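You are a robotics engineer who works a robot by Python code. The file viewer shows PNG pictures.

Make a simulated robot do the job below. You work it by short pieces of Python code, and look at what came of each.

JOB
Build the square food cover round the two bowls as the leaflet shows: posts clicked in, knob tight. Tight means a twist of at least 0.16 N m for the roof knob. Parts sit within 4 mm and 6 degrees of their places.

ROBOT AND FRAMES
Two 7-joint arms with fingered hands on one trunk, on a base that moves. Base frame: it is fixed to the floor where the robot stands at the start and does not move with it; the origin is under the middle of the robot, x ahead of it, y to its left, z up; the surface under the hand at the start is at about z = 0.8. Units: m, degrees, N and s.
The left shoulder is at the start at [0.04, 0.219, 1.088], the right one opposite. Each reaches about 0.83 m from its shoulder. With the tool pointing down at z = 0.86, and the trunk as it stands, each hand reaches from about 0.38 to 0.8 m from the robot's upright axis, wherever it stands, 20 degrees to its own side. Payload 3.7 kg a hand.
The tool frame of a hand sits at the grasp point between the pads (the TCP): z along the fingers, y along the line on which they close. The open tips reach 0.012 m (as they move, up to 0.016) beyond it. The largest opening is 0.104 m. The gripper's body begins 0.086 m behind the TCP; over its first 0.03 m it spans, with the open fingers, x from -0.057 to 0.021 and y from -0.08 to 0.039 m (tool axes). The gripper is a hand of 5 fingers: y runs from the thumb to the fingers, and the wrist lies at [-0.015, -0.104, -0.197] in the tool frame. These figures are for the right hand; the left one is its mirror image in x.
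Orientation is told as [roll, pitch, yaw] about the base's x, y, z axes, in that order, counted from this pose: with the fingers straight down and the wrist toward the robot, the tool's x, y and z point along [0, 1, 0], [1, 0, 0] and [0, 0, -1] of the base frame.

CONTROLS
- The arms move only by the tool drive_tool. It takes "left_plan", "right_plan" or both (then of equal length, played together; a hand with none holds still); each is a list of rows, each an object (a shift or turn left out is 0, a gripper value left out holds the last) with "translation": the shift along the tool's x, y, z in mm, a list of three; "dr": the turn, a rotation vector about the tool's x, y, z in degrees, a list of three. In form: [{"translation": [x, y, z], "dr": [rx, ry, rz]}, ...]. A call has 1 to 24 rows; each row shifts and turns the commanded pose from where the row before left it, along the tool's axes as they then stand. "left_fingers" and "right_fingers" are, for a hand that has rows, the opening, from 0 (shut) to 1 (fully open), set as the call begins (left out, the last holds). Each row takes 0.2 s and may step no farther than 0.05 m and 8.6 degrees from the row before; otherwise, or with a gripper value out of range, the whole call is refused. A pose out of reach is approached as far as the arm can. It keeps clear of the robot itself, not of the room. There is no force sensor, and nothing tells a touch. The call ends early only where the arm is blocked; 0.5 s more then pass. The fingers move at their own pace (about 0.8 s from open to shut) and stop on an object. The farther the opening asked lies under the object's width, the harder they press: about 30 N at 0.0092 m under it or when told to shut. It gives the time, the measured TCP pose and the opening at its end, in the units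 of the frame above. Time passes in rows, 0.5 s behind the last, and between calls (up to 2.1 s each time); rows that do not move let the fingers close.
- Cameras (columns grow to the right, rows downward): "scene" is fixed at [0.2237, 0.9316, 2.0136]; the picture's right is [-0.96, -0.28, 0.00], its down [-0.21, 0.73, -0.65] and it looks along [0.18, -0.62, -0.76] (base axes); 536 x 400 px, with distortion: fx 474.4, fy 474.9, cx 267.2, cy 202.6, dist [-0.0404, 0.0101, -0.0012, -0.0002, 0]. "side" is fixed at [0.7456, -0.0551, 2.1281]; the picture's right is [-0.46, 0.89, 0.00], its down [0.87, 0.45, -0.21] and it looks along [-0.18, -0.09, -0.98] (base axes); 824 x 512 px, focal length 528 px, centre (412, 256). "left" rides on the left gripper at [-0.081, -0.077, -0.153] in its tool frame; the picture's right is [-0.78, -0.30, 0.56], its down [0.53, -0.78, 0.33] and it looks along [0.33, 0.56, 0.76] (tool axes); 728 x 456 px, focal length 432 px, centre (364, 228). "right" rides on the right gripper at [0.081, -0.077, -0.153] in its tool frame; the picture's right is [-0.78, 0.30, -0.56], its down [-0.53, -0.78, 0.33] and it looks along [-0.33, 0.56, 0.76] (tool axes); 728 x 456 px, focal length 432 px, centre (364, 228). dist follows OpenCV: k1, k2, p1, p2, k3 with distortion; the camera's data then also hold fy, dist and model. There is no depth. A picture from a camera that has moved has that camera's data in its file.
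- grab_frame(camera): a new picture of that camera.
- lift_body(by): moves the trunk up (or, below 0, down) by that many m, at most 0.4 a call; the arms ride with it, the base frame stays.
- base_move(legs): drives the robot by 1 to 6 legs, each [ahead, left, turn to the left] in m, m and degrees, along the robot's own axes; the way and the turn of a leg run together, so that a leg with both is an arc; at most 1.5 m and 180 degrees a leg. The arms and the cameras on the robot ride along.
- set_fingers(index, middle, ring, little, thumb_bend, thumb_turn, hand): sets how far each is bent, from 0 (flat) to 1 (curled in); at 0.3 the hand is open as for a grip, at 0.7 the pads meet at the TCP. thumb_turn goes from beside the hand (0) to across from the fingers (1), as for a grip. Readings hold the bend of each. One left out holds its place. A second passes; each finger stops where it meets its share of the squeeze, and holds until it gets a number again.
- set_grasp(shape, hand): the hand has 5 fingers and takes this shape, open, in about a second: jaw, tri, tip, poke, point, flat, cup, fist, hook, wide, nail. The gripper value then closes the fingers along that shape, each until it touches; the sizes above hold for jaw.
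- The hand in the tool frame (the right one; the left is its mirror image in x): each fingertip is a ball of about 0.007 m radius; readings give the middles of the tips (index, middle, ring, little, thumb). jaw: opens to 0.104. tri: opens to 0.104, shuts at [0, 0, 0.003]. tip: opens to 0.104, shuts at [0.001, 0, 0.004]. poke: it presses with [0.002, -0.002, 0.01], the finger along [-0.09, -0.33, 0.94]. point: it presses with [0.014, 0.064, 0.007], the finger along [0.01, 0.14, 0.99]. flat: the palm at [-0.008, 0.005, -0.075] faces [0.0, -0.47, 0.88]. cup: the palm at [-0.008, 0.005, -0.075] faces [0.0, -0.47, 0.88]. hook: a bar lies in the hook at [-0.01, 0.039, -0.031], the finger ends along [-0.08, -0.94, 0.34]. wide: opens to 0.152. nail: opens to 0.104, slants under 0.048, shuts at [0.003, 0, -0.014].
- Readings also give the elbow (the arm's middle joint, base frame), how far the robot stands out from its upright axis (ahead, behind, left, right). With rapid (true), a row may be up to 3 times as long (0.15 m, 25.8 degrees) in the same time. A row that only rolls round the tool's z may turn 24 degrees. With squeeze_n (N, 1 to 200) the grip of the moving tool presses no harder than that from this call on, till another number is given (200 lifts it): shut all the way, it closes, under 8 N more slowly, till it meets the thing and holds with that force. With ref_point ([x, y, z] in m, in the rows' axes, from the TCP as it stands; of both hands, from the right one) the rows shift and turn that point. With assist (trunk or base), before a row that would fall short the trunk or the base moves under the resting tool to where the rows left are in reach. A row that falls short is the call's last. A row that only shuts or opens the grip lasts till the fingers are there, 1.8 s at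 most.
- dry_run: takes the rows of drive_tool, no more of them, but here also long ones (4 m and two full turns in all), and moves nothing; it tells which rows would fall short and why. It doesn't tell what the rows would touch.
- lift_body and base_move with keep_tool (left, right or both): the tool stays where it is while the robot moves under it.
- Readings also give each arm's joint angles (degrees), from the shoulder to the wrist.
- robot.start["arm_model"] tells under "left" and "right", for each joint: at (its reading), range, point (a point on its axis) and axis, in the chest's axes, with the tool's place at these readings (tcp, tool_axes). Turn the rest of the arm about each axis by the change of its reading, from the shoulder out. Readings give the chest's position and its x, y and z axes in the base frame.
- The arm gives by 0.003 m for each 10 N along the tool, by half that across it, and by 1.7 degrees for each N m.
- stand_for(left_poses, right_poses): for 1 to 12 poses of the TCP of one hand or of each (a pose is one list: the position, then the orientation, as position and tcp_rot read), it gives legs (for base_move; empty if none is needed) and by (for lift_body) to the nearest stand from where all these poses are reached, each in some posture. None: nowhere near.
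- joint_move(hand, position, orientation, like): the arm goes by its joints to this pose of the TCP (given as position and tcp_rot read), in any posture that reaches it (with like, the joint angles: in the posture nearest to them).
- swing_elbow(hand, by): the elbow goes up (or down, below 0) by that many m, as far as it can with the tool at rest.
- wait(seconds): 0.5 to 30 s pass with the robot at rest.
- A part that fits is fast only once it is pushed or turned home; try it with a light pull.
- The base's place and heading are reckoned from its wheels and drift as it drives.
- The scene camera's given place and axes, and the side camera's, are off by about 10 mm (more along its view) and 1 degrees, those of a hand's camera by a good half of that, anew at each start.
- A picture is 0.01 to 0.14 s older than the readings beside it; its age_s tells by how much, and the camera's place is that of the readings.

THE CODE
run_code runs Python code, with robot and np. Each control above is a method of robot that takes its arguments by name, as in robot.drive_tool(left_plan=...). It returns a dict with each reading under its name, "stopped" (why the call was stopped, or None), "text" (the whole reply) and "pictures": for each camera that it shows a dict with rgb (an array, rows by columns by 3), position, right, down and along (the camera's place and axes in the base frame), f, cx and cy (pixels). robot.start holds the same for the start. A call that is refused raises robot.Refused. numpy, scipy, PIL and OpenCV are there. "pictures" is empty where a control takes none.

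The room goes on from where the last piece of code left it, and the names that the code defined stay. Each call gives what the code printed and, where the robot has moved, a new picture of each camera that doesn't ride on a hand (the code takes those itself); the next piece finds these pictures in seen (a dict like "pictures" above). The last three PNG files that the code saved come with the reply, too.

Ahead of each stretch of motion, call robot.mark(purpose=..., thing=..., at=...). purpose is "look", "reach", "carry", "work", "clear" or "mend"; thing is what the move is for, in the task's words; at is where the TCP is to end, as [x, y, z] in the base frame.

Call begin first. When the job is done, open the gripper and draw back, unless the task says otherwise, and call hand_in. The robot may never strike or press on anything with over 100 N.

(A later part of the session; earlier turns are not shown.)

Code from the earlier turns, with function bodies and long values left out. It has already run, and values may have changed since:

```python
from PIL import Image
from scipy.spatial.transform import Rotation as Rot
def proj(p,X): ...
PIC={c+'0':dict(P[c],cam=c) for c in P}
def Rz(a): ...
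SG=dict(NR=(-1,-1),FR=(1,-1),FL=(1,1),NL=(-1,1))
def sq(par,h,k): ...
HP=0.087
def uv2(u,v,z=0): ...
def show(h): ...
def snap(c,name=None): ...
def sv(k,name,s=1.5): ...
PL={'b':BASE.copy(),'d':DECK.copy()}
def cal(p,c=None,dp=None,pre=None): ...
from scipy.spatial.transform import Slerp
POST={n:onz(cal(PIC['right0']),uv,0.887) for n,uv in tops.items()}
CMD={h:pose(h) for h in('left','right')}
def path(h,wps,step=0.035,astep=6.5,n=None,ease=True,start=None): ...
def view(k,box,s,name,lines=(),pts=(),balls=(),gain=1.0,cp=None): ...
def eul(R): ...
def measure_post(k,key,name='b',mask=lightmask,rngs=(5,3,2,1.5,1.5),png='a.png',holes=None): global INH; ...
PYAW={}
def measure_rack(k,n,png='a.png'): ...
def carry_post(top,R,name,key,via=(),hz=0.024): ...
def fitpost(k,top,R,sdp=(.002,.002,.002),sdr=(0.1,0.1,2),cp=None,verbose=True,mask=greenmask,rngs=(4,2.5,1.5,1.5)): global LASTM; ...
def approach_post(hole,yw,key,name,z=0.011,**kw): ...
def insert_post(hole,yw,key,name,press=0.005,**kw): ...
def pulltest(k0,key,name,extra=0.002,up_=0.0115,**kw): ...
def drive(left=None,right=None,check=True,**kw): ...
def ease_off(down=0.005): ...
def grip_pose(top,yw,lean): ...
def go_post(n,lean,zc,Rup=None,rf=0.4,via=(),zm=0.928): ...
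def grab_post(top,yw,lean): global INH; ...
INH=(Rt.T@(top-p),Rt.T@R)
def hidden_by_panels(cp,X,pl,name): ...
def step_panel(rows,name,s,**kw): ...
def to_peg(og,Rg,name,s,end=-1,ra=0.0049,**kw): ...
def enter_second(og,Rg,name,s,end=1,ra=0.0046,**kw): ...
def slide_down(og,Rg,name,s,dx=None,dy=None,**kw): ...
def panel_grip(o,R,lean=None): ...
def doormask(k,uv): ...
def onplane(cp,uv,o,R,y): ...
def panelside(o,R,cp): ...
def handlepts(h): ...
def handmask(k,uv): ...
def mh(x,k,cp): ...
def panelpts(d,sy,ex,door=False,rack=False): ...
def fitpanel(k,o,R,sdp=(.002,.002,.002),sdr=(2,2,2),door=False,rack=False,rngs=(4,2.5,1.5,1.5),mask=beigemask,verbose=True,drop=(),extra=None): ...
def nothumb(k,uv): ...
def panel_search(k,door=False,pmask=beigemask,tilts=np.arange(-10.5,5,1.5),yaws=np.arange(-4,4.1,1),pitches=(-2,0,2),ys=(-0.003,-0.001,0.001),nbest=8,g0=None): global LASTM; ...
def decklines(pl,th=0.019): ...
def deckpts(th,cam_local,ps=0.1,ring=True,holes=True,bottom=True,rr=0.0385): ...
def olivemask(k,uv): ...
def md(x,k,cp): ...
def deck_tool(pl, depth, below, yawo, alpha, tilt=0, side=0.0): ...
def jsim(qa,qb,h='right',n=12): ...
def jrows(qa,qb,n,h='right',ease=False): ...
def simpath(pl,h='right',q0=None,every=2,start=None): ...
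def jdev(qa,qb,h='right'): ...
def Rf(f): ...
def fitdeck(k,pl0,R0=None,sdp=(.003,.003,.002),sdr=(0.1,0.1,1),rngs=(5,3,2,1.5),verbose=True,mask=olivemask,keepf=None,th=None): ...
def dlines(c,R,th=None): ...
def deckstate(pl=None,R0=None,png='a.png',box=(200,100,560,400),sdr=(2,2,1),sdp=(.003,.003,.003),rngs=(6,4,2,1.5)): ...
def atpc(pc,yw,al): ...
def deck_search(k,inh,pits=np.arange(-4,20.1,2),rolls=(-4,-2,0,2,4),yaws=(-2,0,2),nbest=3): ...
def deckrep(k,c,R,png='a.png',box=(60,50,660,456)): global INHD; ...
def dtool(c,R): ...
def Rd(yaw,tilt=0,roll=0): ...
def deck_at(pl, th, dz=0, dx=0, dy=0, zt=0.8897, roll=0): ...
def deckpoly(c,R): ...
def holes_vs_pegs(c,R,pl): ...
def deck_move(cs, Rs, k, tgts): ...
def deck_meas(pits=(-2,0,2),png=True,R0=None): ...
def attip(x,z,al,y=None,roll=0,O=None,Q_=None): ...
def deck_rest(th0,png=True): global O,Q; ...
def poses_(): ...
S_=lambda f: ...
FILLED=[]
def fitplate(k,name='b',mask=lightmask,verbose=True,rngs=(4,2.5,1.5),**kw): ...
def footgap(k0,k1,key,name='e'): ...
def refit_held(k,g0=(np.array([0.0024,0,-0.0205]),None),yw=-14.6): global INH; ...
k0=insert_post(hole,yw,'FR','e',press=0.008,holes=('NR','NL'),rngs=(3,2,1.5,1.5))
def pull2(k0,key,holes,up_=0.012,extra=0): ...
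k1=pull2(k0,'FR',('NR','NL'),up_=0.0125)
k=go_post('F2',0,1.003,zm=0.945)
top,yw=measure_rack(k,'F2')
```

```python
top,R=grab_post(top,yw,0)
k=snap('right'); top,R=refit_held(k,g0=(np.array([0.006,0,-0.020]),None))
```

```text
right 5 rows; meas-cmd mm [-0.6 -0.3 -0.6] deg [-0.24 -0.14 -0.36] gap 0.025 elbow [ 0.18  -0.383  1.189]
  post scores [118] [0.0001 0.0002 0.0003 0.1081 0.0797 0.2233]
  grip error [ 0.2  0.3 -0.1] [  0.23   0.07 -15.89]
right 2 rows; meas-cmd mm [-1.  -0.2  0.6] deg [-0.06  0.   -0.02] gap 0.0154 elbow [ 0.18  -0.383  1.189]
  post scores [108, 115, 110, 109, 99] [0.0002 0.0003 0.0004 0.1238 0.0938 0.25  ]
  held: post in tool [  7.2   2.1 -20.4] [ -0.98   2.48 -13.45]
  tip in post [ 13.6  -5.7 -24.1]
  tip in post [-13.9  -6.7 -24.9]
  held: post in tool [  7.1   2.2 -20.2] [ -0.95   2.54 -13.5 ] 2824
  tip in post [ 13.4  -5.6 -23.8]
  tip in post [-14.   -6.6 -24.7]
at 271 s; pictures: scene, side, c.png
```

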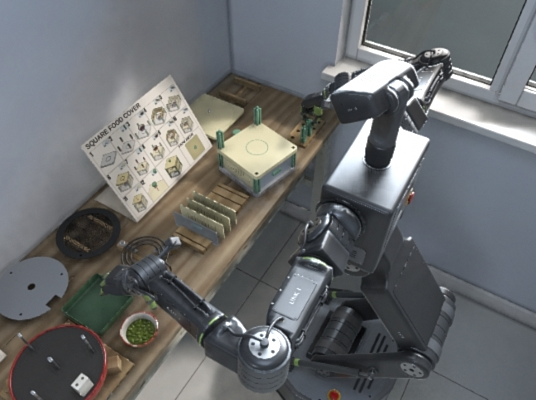

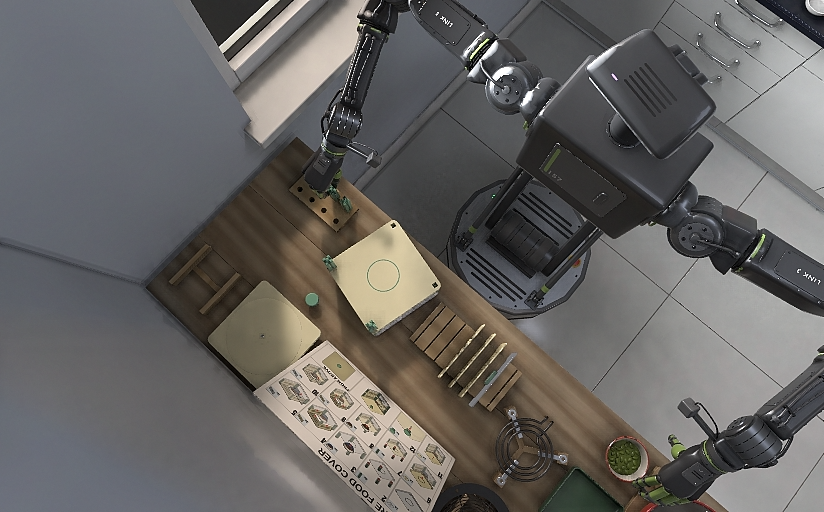

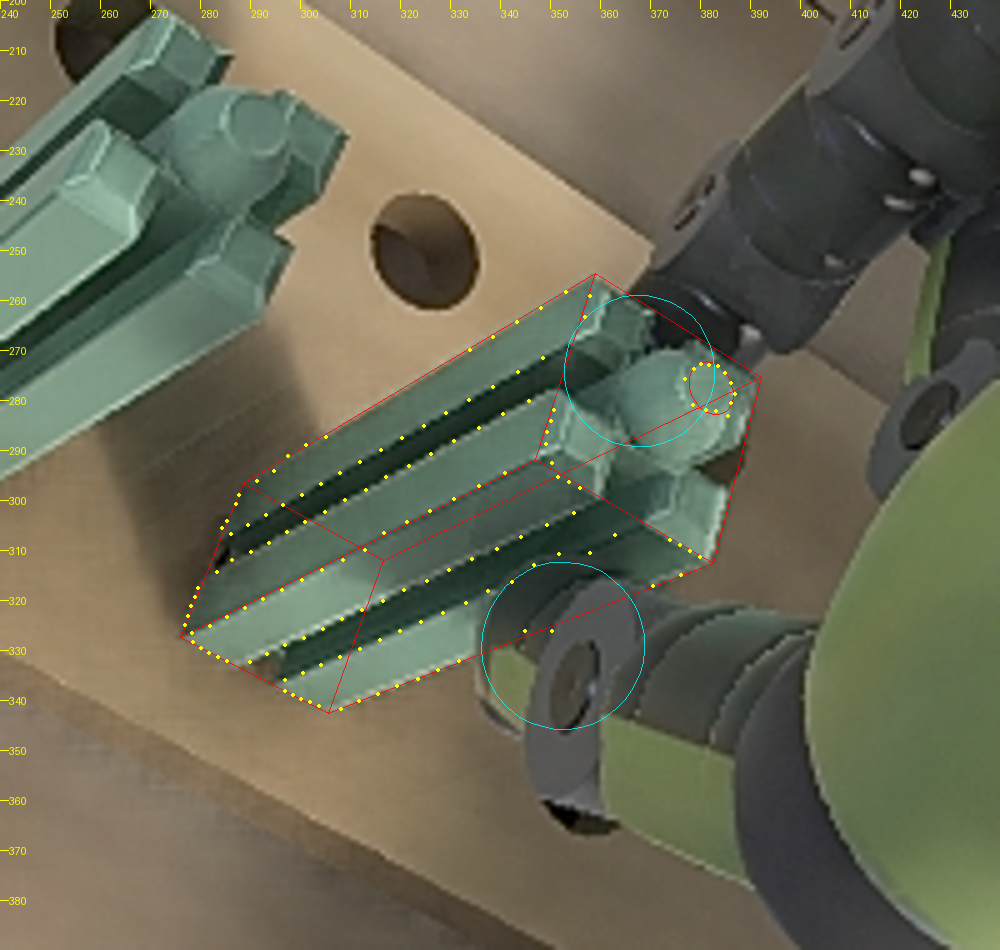

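```python
k=carry_post(top,R,'e','NL',via=[(uv2(0.574,-0.288,0.958),-15),(uv2(0.588,-0.21,1.005),-18),(uv2(0.580,-0.06,1.012),-25)]); show('right')
hole,yw=measure_post(k,'NL','e',rngs=(3,2,1.5,1.5))
```

```text
right 16 rows; meas-cmd mm [-0.9  0.9  0.4] deg [0.24 0.46 0.37] gap 0.0142 elbow [ 0.461 -0.23   1.13 ]
right t 275.2 pos [ 0.5486 -0.0916  0.9862] uv [0.5541 0.0487 0.9862] rpy [0.8, -2.2, -29.5] gap 0.0142 
   q [81.2, 34.8, -78.6, 132.8, 49.9, -111.0, 102.3] elbow uv [ 0.4611 -0.2296  1.13  ] chest z 1.168
   bend [0.65, 1.0, 1.0, 1.0, 0.66, 1.0] tips [[1.9, 13.6, 4.4], [-8.8, -1.7, -58.0], [-25.7, -4.4, -65.7], [-37.2, -4.6, -72.2], [1.7, -13.0, 2.6]]
  post scores [113, 124, 124, 118, 117] [0.0002 0.0004 0.0005 0.1293 0.071  0.1867]
  in-hand bottom [ 6.7 -0.2 58.5] change [0.7 1.2 2.4] rot change [-0.4  0.3  0.3]
  fit: n 262 used 167 inl 142 medres px 0.22
  deck d [ 0.6  1.1 -0.3] [ 0.08 -0.14 -0.12] sd [0.05 0.12 0.13] [0.08 0.04 0.04] score 127
  bottom-hole mm [-0.18  0.6  22.11] tilt/yaw [0.39 0.12 0.06]
at 275 s; pictures: scene, side, a.png
```

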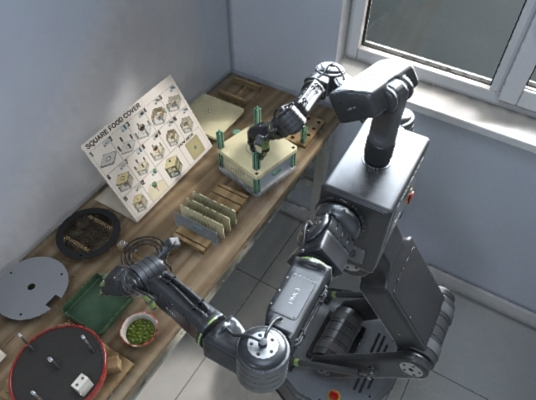

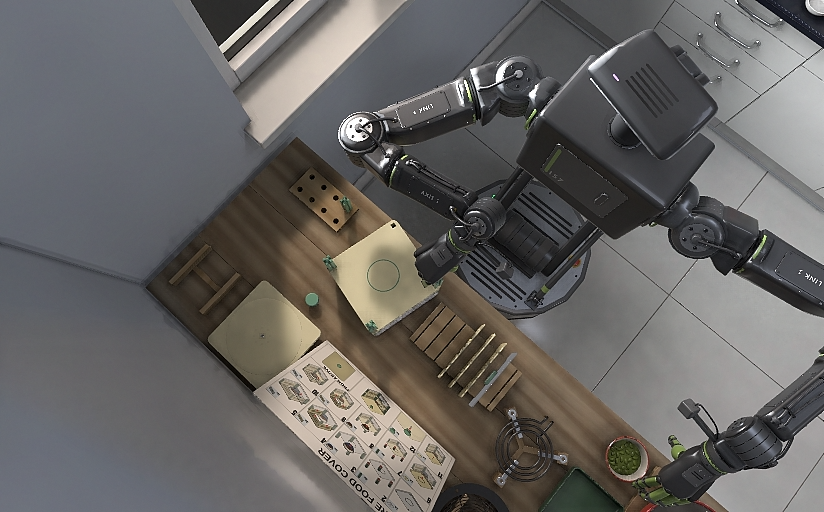

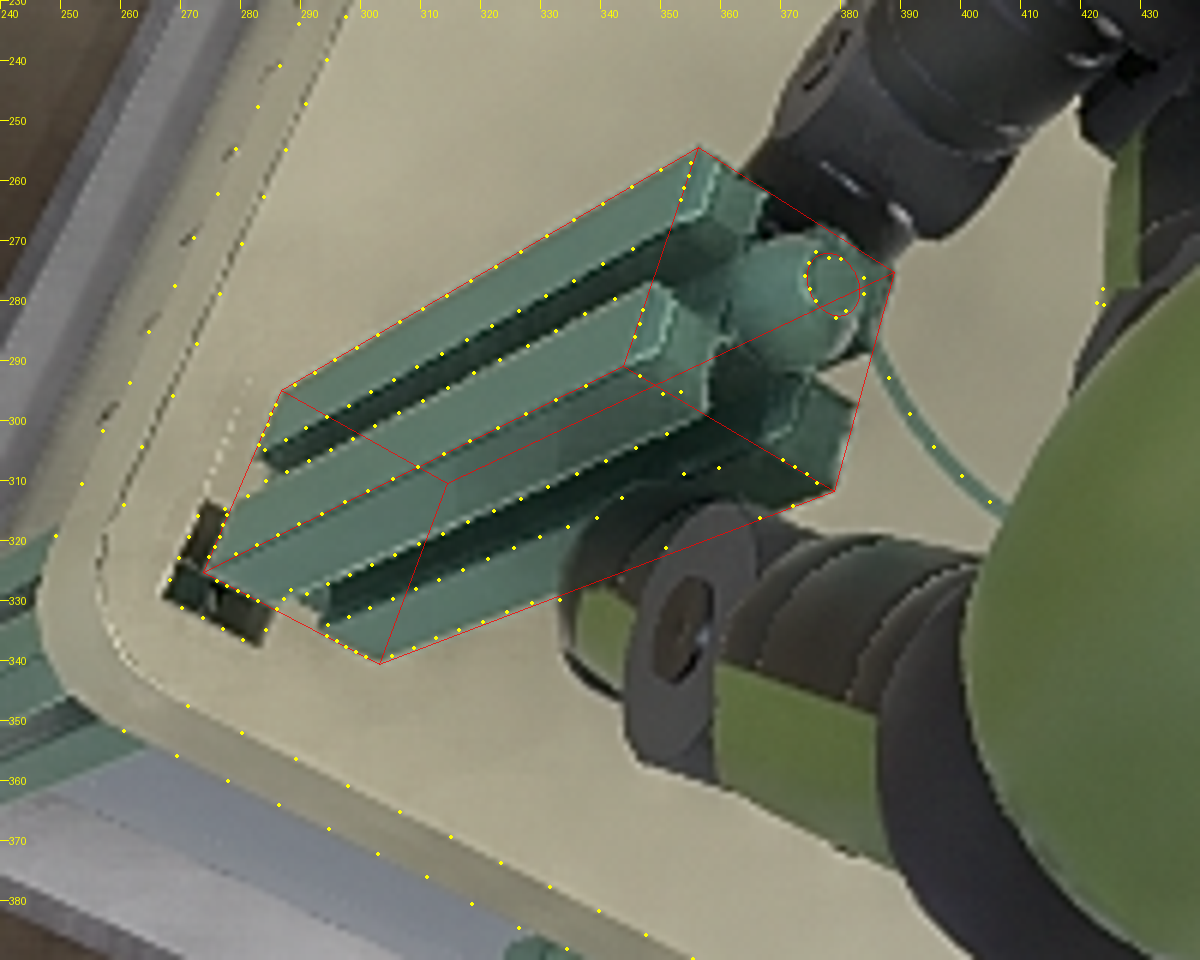

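```python
hole,yw=approach_post(hole,yw,'NL','e',rngs=(3,2,1.5,1.5))
```

```text
right 4 rows; meas-cmd mm [-1.2 -2.1  0.6] deg [-0.09 -0.02  0.07] gap 0.0143 elbow [ 0.461 -0.235  1.158]
  lag [-0.8 -1.6  0.3]
  post scores [109, 122, 122, 110, 113] [0.0002 0.0004 0.0005 0.1298 0.0708 0.1965]
  in-hand bottom [ 6.6 -0.4 58.2] change [-0.1 -0.2 -0.4] rot change [-0.  -0.2 -0.3]
  fit: n 262 used 159 inl 128 medres px 0.24
  deck d [ 0.5  0.6 -1.3] [-0.   -0.01 -0.16] sd [0.05 0.11 0.13] [0.08 0.04 0.04] score 119
  bottom-hole mm [-0.9  -1.21 12.68] tilt/yaw [-0.19 -0.18  0.37]
at 277 s; pictures: scene, side, a.png
```

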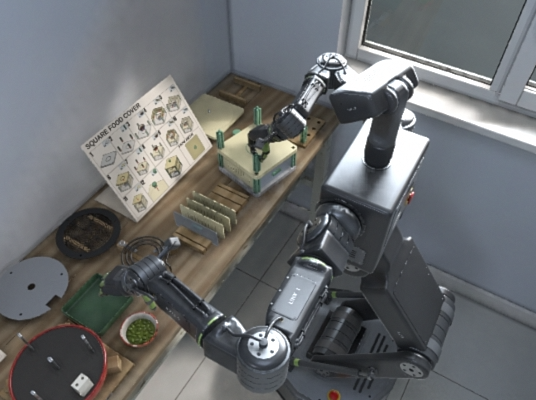

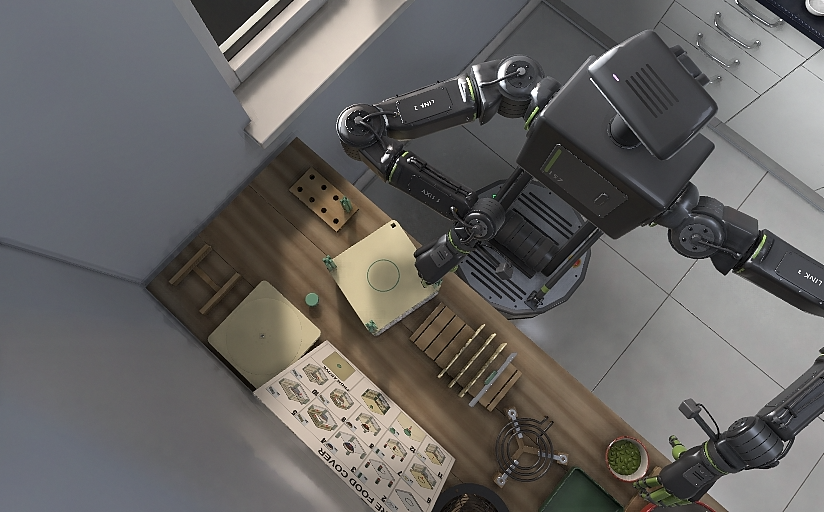

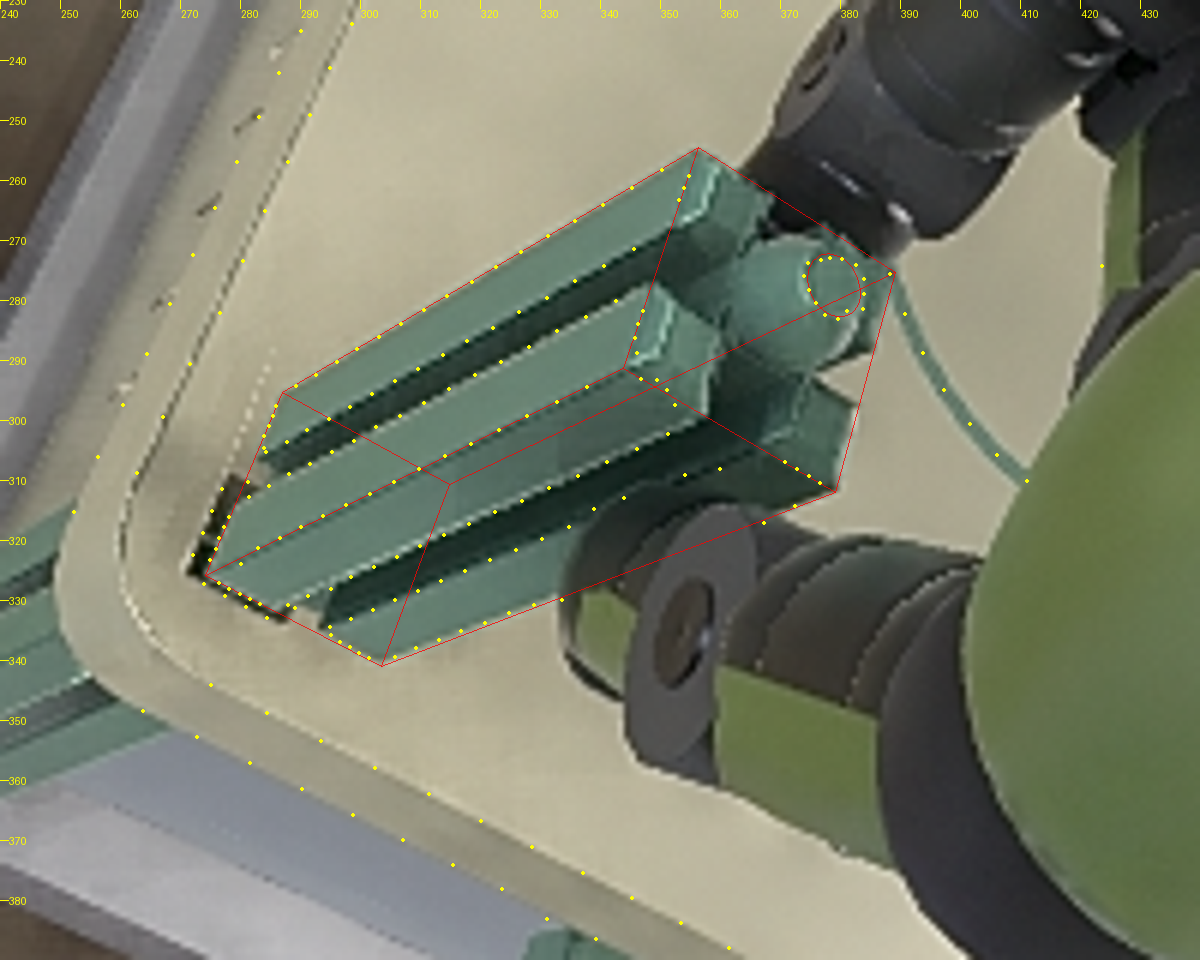

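```python
k0=insert_post(hole,yw,'NL','e',press=0.008,holes=('NR',),rngs=(3,2,1.5,1.5)); show('right')
```

```text
right 6 rows; meas-cmd mm [-0.7 -0.2  5.7] deg [-0.23 -0.34 -0.19] gap 0.015 elbow [ 0.461 -0.23   1.158]
  lag [ 0.2 -0.8  6.1]
  post scores [109, 119, 115, 114, 111] [0.0002 0.0003 0.0005 0.1296 0.0673 0.1975]
  in-hand bottom [ 7.  -0.4 56.5] change [ 0.4  0.  -1.6] rot change [ 0.7  0.2 -0.3]
  fit: n 242 used 153 inl 123 medres px 0.25
  deck d [1.2 0.7 0.2] [ 0.01 -0.12  0.  ] sd [0.05 0.11 0.12] [0.08 0.04 0.04] score 113
  bottom-hole mm [ 0.49 -0.83 -1.7 ] tilt/yaw [0.18 0.1  0.05]
right t 278.1 pos [ 0.5488 -0.0921  0.9602] uv [0.5544 0.0482 0.9602] rpy [0.6, -2.7, -30.2] gap 0.015 
   q [87.7, 35.4, -91.6, 132.6, 49.2, -103.5, 109.2] elbow uv [ 0.4607 -0.2301  1.1579] chest z 1.1682
   bend [0.64, 1.0, 1.0, 1.0, 0.65, 1.0] tips [[1.9, 13.6, 4.4], [-8.8, -1.7, -58.0], [-25.7, -4.4, -65.7], [-37.2, -4.6, -72.2], [1.7, -13.0, 2.6]]
at 278 s; pictures: scene, side, a.png
```

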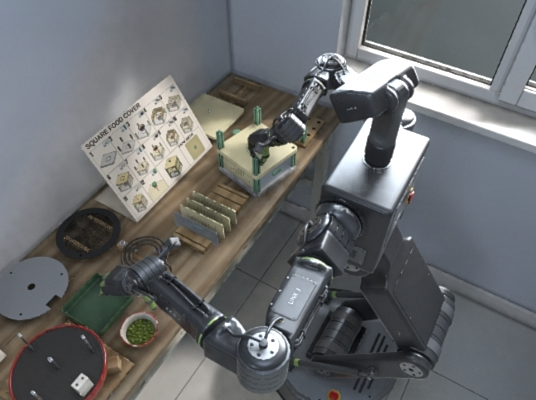

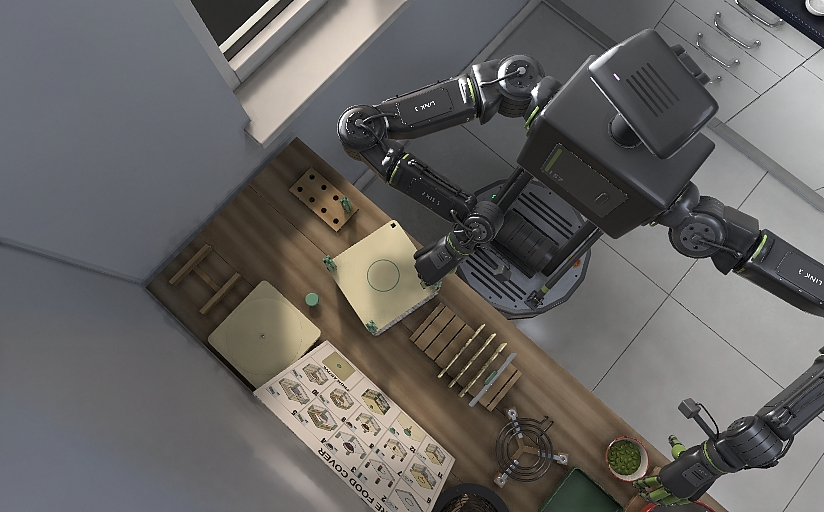

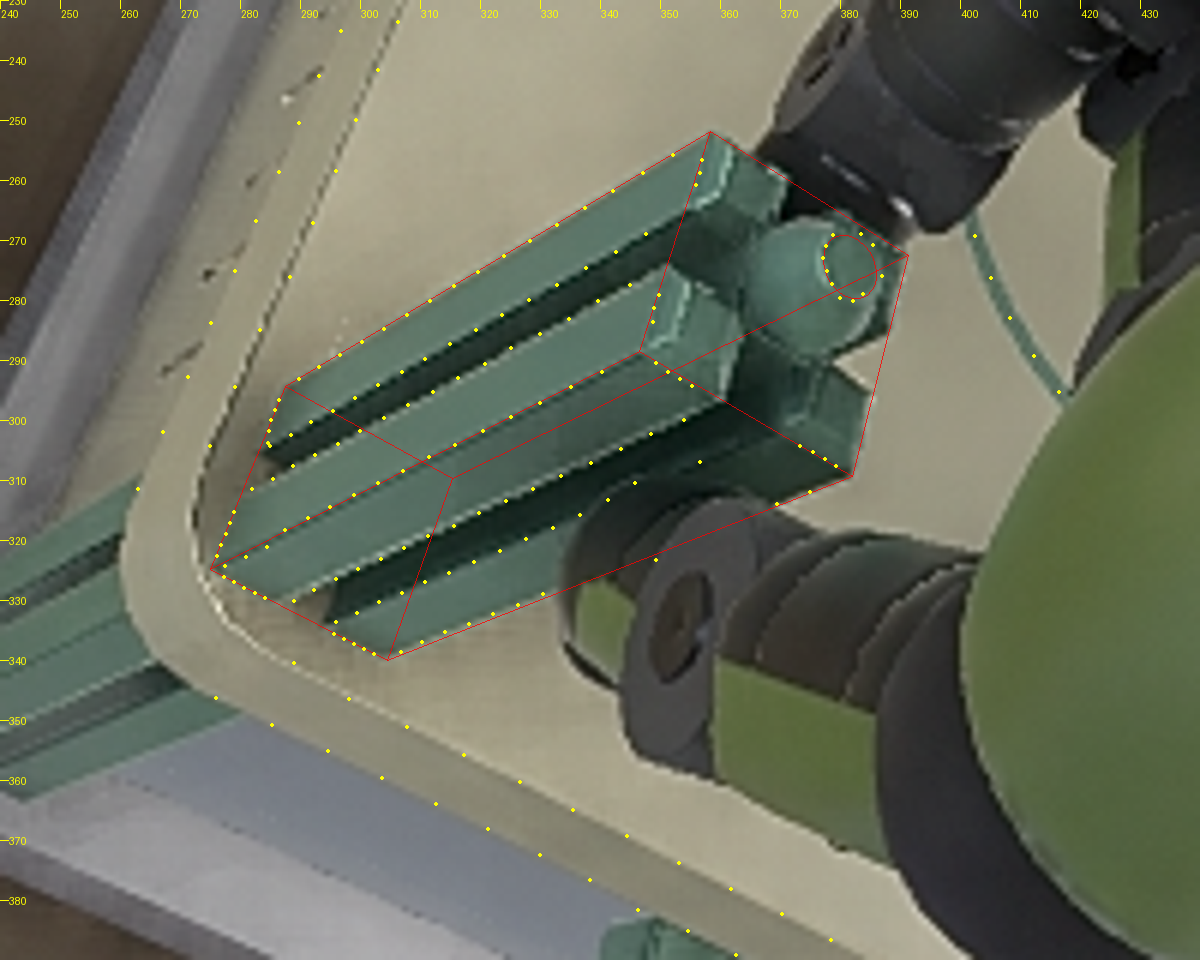

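```python
k1=pull2(k0,'NL',('NR',),up_=0.0115)
def cornerz(key,ks_):
    for kk in ks_:
        c,R,sc=fitdeck(kk,PL['e'],sdp=(.002,.002,.003),sdr=(1,1,.4),rngs=(5,3,1.5),verbose=False); print(kk,(c+R@[SG[key][0]*HP,SG[key][1]*HP,0]).round(4),eul(R))
cornerz('NL',(k0,k1))
```

```text
right 3 rows; meas-cmd mm [-0.  -0.  -1.7] deg [-0.39 -0.01 -0.1 ] gap 0.0146 elbow [ 0.458 -0.234  1.163]
  hand rose mm [-1.2  0.3  4.5] lag [-1.  -0.5 -0.9]
  apparent gap, side, post z, plate shift: before (-0.03, 0.16, 904.1, array([0.17, 0.07, 0.07]), array([1.2, 0.7])) after (1.11, 0.18, 907.9, array([-0.16,  0.69, -0.43]), array([-0.9,  1.1]))
right193 [[np.float64(0.4), 21, np.float64(-0.44), 21, np.float64(0.46), 10], [np.float64(-0.16), 10, np.float64(0.36), 30, np.float64(-0.62), 10]]
right194 [[np.float64(1.38), 22, np.float64(0.36), 21, np.float64(0.75), 8], [np.float64(0.8), 9, np.float64(-0.14), 30, np.float64(-0.5), 10]]
right193 [ 0.5552 -0.0865  0.9059] [  0.06  -0.12 -28.85]
right194 [ 0.5529 -0.086   0.9081] [ -0.05   0.77 -28.78]
at 279 s; pictures: scene, side, b.png
```

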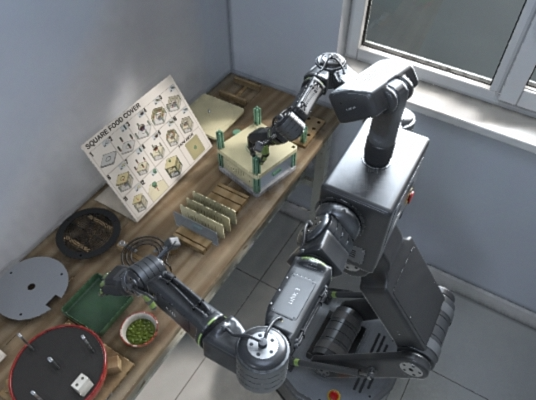

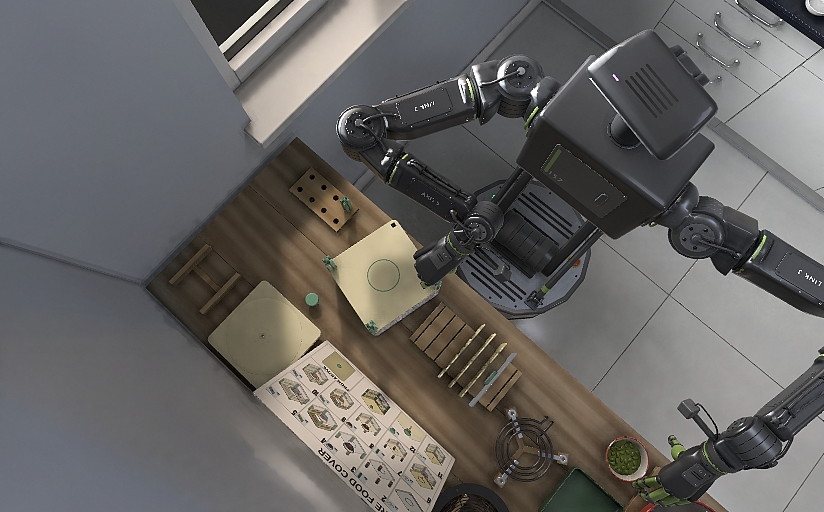

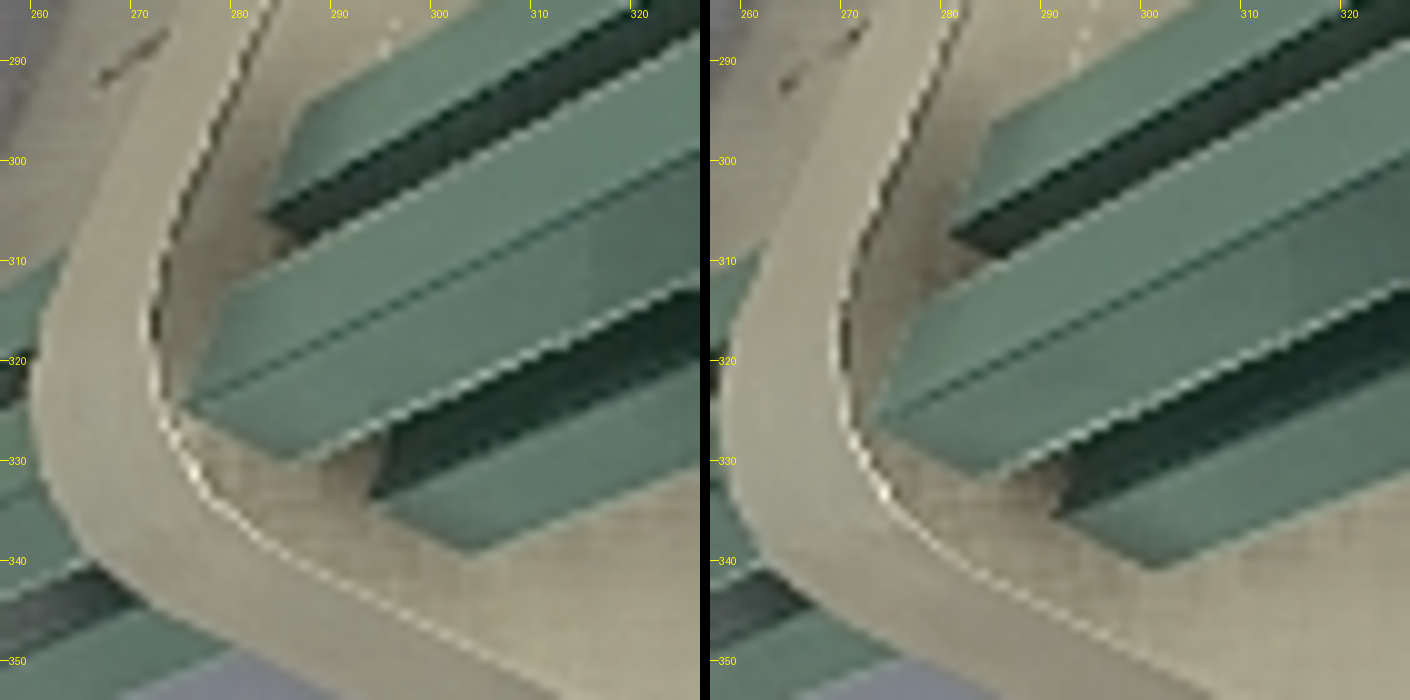

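```python
FILLED.append('NL'); ease_off(0.0042)
PYAW['F1']=75.4
p,R=CMD['right']; tg,Rg=grip_pose(POST['F1'],75.4,0); robot.mark(purpose='reach',thing='post',at=list(tg)); hv=tg+[0,0,0.042]
Sl=Slerp([0,1],Rot.from_matrix([R,Rg])); S_=lambda f:Sl(f).as_matrix()
pl=path('right',[(np.r_[p[:2],0.999],R)],n=2,ease=False)
pl+=path('right',[(uv2(0.562,0.015,1.008),S_(0.1)),(uv2(0.565,-0.11,0.99),S_(0.52)),(uv2(0.555,-0.21,0.945),S_(0.86)),(hv,Rg)],step=0.036,astep=7.6,start=pl[-1]); print(len(pl))
simpath(pl,every=3)
drive(right=pl,rf=0.4); k=snap('right'); top,yw=measure_rack(k,'F1'); show('right')
```

```text
right 2 rows; meas-cmd mm [ 0.3 -1.1  0.4] deg [-0.39 -0.01 -0.1 ] gap 0.0146 elbow [ 0.46  -0.229  1.161]
right 1 rows; meas-cmd mm [-0.7  0.4 -0.3] deg [-0.3  -0.06  0.  ] gap 0.0189 elbow [ 0.461 -0.232  1.158]
  tips [[  2.3  17.2   4.2]
 [  1.5 -15.2   3.4]]
17
0 e 0.0 [  92   36  -91  132   54 -103  108] tcp [0.555 0.049 0.98 ] minz 0.969 cam [0.496 0.147 1.131] wrist [0.44 0.06 1.17] elbow [ 0.46 -0.23  1.18]
3 e 0.0 [ 98  49 -91 134  58 -89  90] tcp [0.563 0.011 1.008] minz 0.996 cam [0.485 0.096 1.158] wrist [0.45 0.   1.2 ] elbow [ 0.41 -0.29  1.2 ]
6 e 0.0 [ 96  70 -91 132  67 -65  48] tcp [ 0.567 -0.055  1.001] minz 0.99 cam [ 0.463 -0.006  1.152] wrist [ 0.47 -0.11  1.2 ] elbow [ 0.31 -0.35  1.18]
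9 e 0.0 [ 93  81 -91 120  94 -54  -4] tcp [ 0.565 -0.119  0.988] minz 0.977 cam [ 0.45  -0.113  1.139] wrist [ 0.49 -0.2   1.18] elbow [ 0.26 -0.37  1.17]
12 e 0.0 [ 89  83 -91 104 118 -62 -52] tcp [ 0.558 -0.184  0.96 ] minz 0.95 cam [ 0.451 -0.221  1.112] wrist [ 0.53 -0.29  1.16] elbow [ 0.25 -0.38  1.17]
15 e 0.0 [ 84  78 -92  86 127 -77 -86] tcp [ 0.55  -0.243  0.919] minz 0.909 cam [ 0.466 -0.317  1.072] wrist [ 0.56 -0.35  1.12] elbow [ 0.27 -0.37  1.16]
16 e 0.0 [ 83  78 -93  84 127 -78 -90] tcp [ 0.549 -0.251  0.912] minz 0.902 cam [ 0.468 -0.328  1.065] wrist [ 0.56 -0.35  1.11] elbow [ 0.28 -0.37  1.16]
right 17 rows; meas-cmd mm [ 0.4 -0.3  1.4] deg [ 0.03  0.1  -0.4 ] gap 0.0421 elbow [ 0.273 -0.372  1.152]
  post scores [126] [0.0002 0.0001 0.0004 0.077  0.0975 0.2989]
  post in tool [ 6.5  1.8 25.2] vs map [-0.1  2.1 -3.1] [ 0.13  0.13 74.04]
right t 284.8 pos [ 0.4695 -0.3808  0.9134] uv [ 0.5499 -0.2511  0.9134] rpy [0.1, 0.0, 75.0] gap 0.0421 
   q [78.6, 78.3, -86.8, 85.2, 125.8, -78.8, -88.6] elbow uv [ 0.2732 -0.3715  1.1516] chest z 1.1676
   bend [0.53, 0.93, 0.95, 0.96, 0.54, 1.0] tips [[0.1, 28.0, 4.0], [-9.2, -3.6, -47.3], [-24.6, -7.8, -56.2], [-35.7, -8.0, -61.4], [-0.1, -28.9, 2.8]]
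at 285 s; pictures: scene, side, a.png
```

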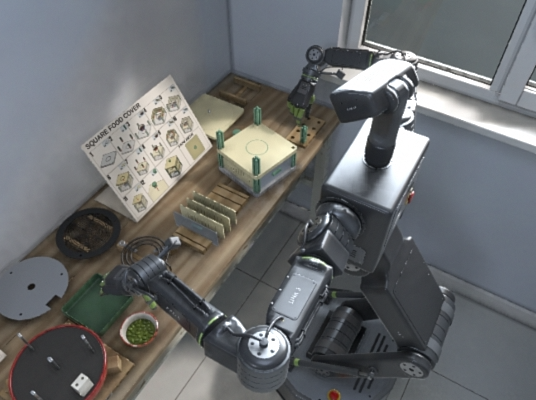

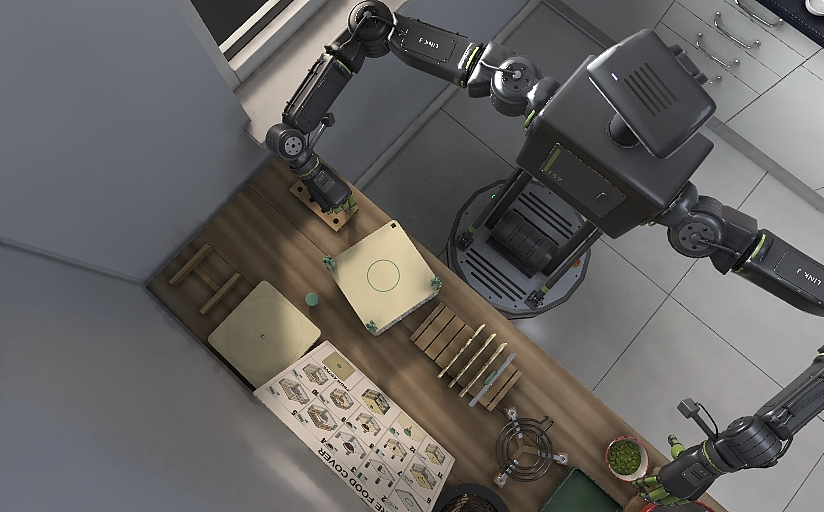

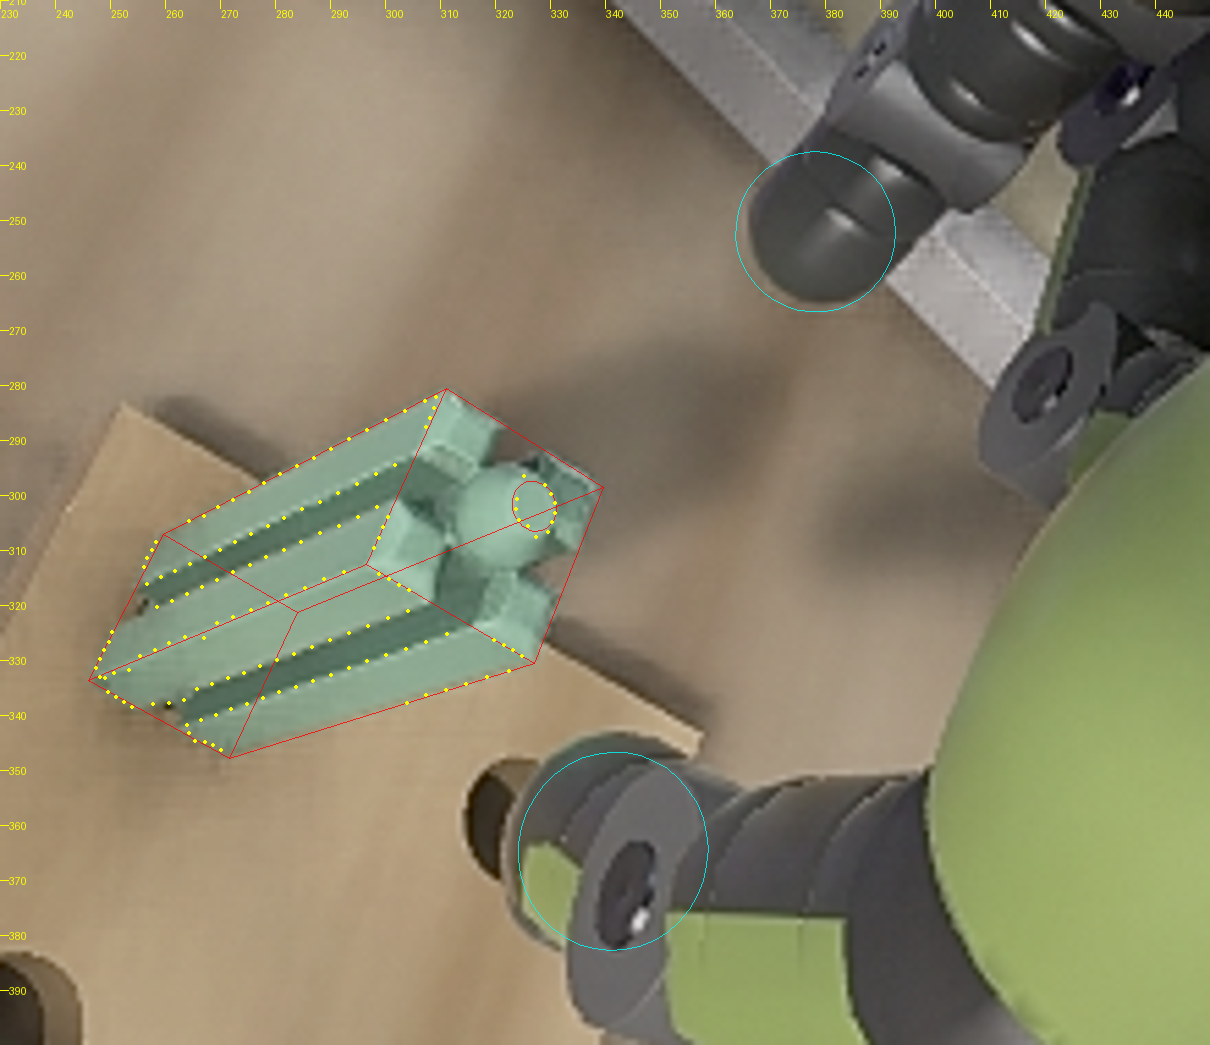

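```python
cp=cal(PIC[k]); mid=top-[0,0,0.04]; d=mid-cp['position']; t2=top+d*(0.889-top[2])/d[2]
top2,R2,cv=fitpost(k,t2,Rz(75),sdp=(.002,.002,.0003),sdr=(.2,.2,2),rngs=(2,1.5,1.5)); print((top2-POST['F1'])*1000,eul(R2))
top,R=grab_post(top2,75.0,0)
k=snap('right'); top,R=refit_held(k,g0=(np.array([0.006,0,-0.020]),None),yw=75)
```

```text
post scores [121] [0.0001 0.0001 0.0003 0.078  0.0888 0.2976]
[-0.584   1.8104 -2.0212] [ 0.09  0.18 73.66]
right 5 rows; meas-cmd mm [0.1 0.7 0.3] deg [0.03 0.1  0.  ] gap 0.0232 elbow [ 0.28  -0.369  1.148]
  post scores [119] [0.0002 0.0001 0.0004 0.0695 0.0937 0.244 ]
  grip error [ 2.   0.5 -1.7] [ 0.33  0.36 74.86]
right 2 rows; meas-cmd mm [-1.7 -0.8  0.2] deg [-0.05  0.04  0.03] gap 0.0152 elbow [ 0.279 -0.369  1.145]
  post scores [106, 113, 114, 106, 105] [0.0003 0.0002 0.0004 0.1013 0.1256 0.2846]
  held: post in tool [  6.3   2.1 -20. ] [-1.45  2.82 74.88]
  tip in post [ 12.6  -4.4 -23.6]
  tip in post [-15.9  -5.2 -22.9]
  held: post in tool [  6.3   2.1 -19.9] [-1.44  2.84 74.92] 2632
  tip in post [ 12.5  -4.4 -23.4]
  tip in post [-15.9  -5.2 -22.8]
at 287 s; pictures: scene, side, c.png
```

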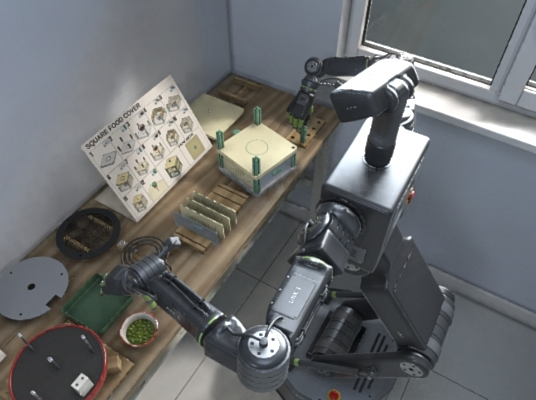

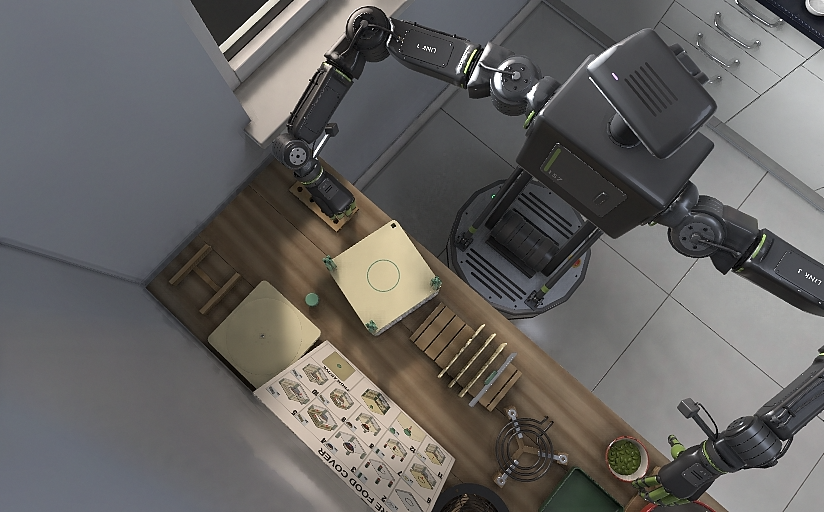

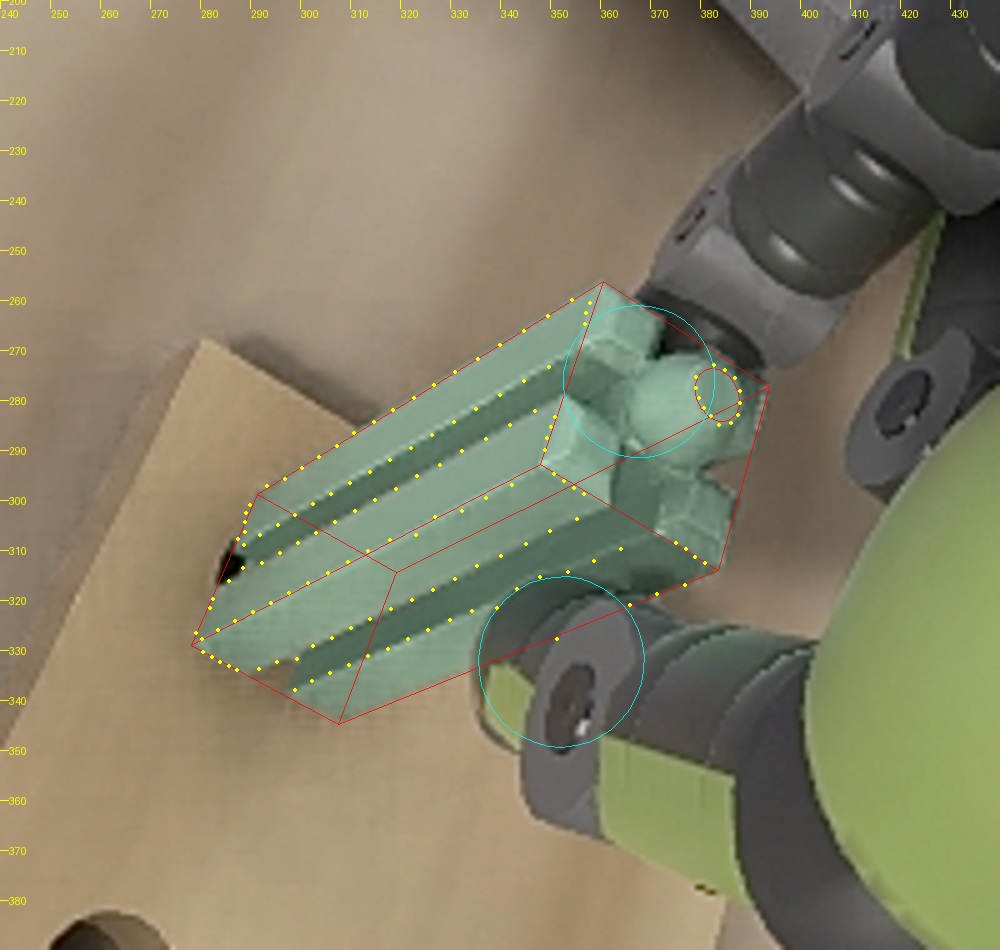

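```python
INH=(INH[0],INH[1]@Rz(-90)); R=R@Rz(-90)
k=carry_post(top,R,'e','NR',via=[(uv2(0.541,-0.235,0.962),-17),(uv2(0.53,-0.175,1.004),-24)]); show('right')
hole,yw=measure_post(k,'NR','e',rngs=(3,2,1.5,1.5))
```

```text
right 9 rows; meas-cmd mm [-1.5  1.  -1.8] deg [-0.29  0.03  0.14] gap 0.0142 elbow [ 0.256 -0.377  1.165]
right t 289.4 pos [ 0.4731 -0.2422  0.9842] uv [ 0.5187 -0.116   0.9842] rpy [1.4, -2.6, 61.3] gap 0.0142 
   q [83.9, 81.8, -81.9, 115.4, 119.3, -64.4, -47.7] elbow uv [ 0.256  -0.3766  1.1651] chest z 1.1693
   bend [0.65, 1.0, 1.0, 1.0, 0.64, 1.0] tips [[1.2, 13.5, 4.0], [-9.1, -2.5, -58.1], [-24.5, -5.8, -65.8], [-36.9, -5.1, -69.9], [0.3, -14.8, 2.3]]
  post scores [114, 133, 119, 120, 120] [0.0003 0.0001 0.0004 0.0644 0.1079 0.1888]
  in-hand bottom [ 4.2 -1.8 56.2] change [-0.1 -0.1 -0.1] rot change [-0.3 -0.3 -1.6]
  fit: n 235 used 134 inl 119 medres px 0.14
  deck d [ 1.2  1.4 -1.1] [ 0.07 -0.03 -0.12] sd [0.1  0.07 0.16] [0.05 0.08 0.04] score 110
  bottom-hole mm [-2.13 -0.82 22.23] tilt/yaw [ 0.1  -0.52  2.01]
at 289 s; pictures: scene, side, a.png
```

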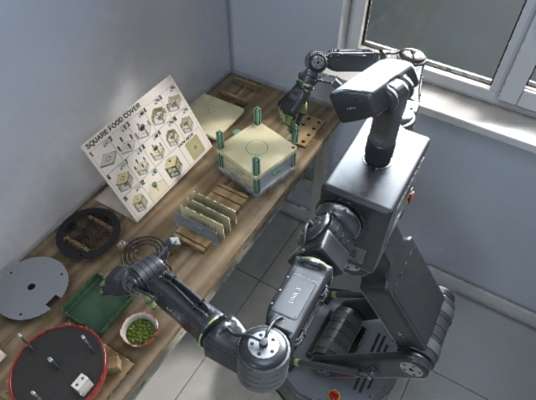

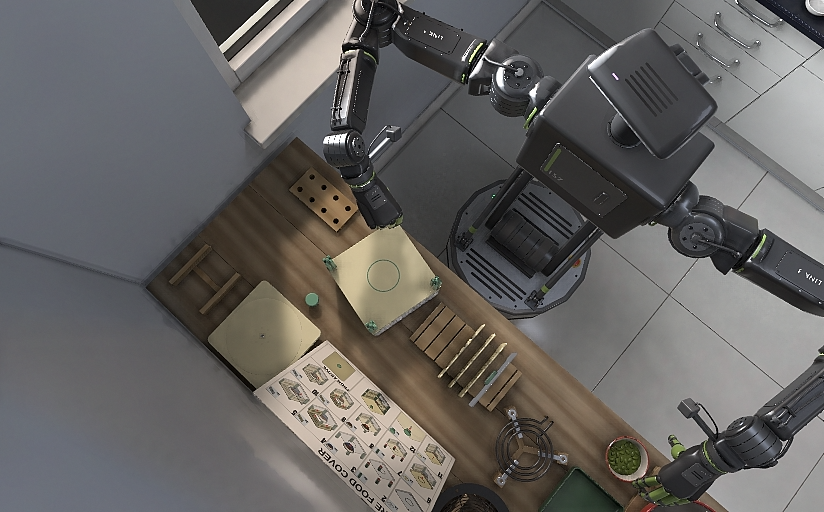

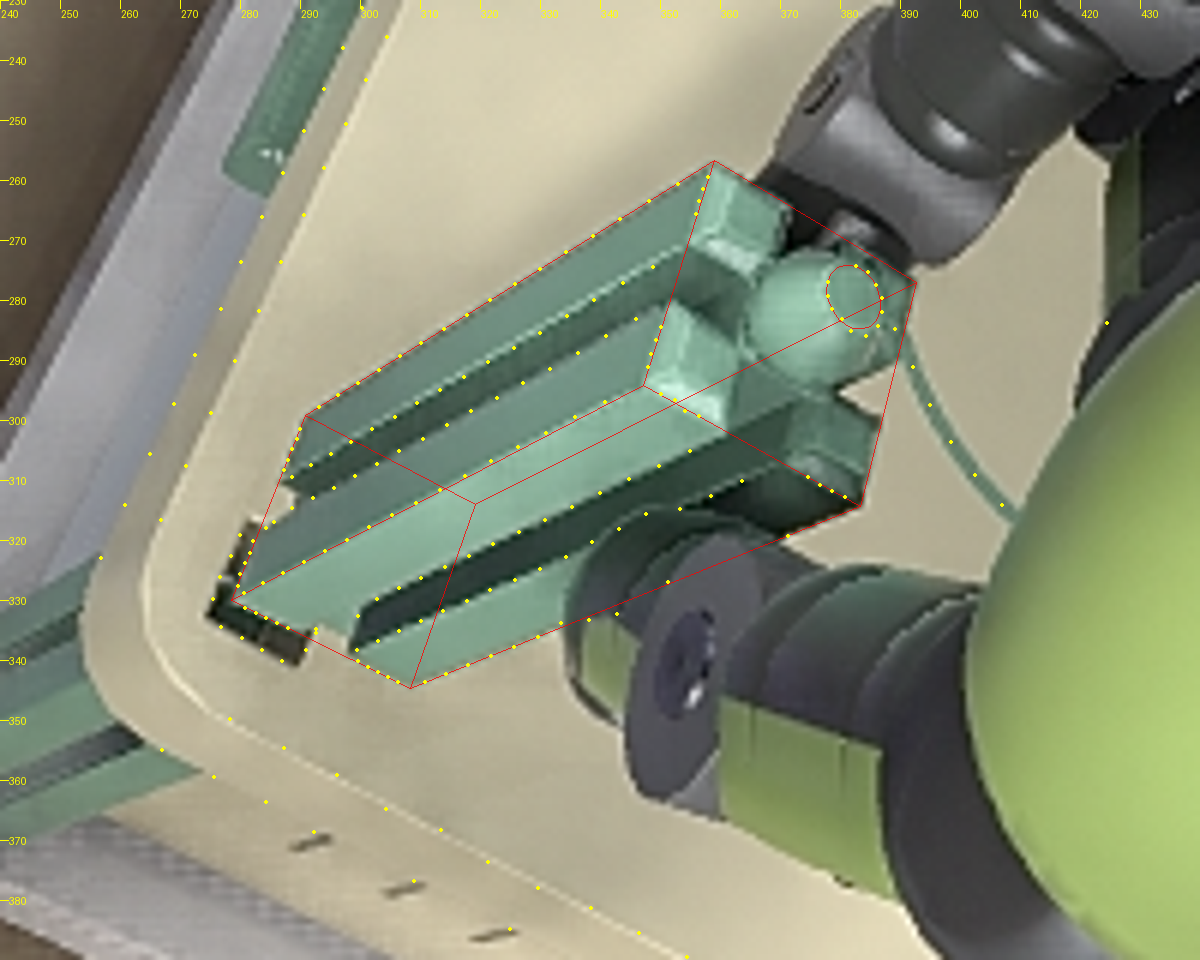

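```python
hole,yw=approach_post(hole,yw,'NR','e',rngs=(3,2,1.5,1.5))
```

```text
right 4 rows; meas-cmd mm [-0.3 -0.2  2.9] deg [ 0.12 -0.34 -0.03] gap 0.0142 elbow [ 0.253 -0.377  1.164]
  lag [ 0.  -0.4  1.9]
  post scores [113, 133, 132, 118, 121] [0.0003 0.0001 0.0004 0.0693 0.1182 0.193 ]
  in-hand bottom [ 5.  -1.8 55.9] change [ 0.8 -0.  -0.3] rot change [0.7 0.2 2.6]
  fit: n 240 used 141 inl 119 medres px 0.16
  deck d [ 1.1  1.9 -0.7] [-0.06  0.04 -0.06] sd [0.1  0.07 0.15] [0.05 0.07 0.04] score 108
  bottom-hole mm [-0.41 -0.41 12.88] tilt/yaw [-0.6   0.12 -2.43]
at 291 s; pictures: scene, side, a.png
```

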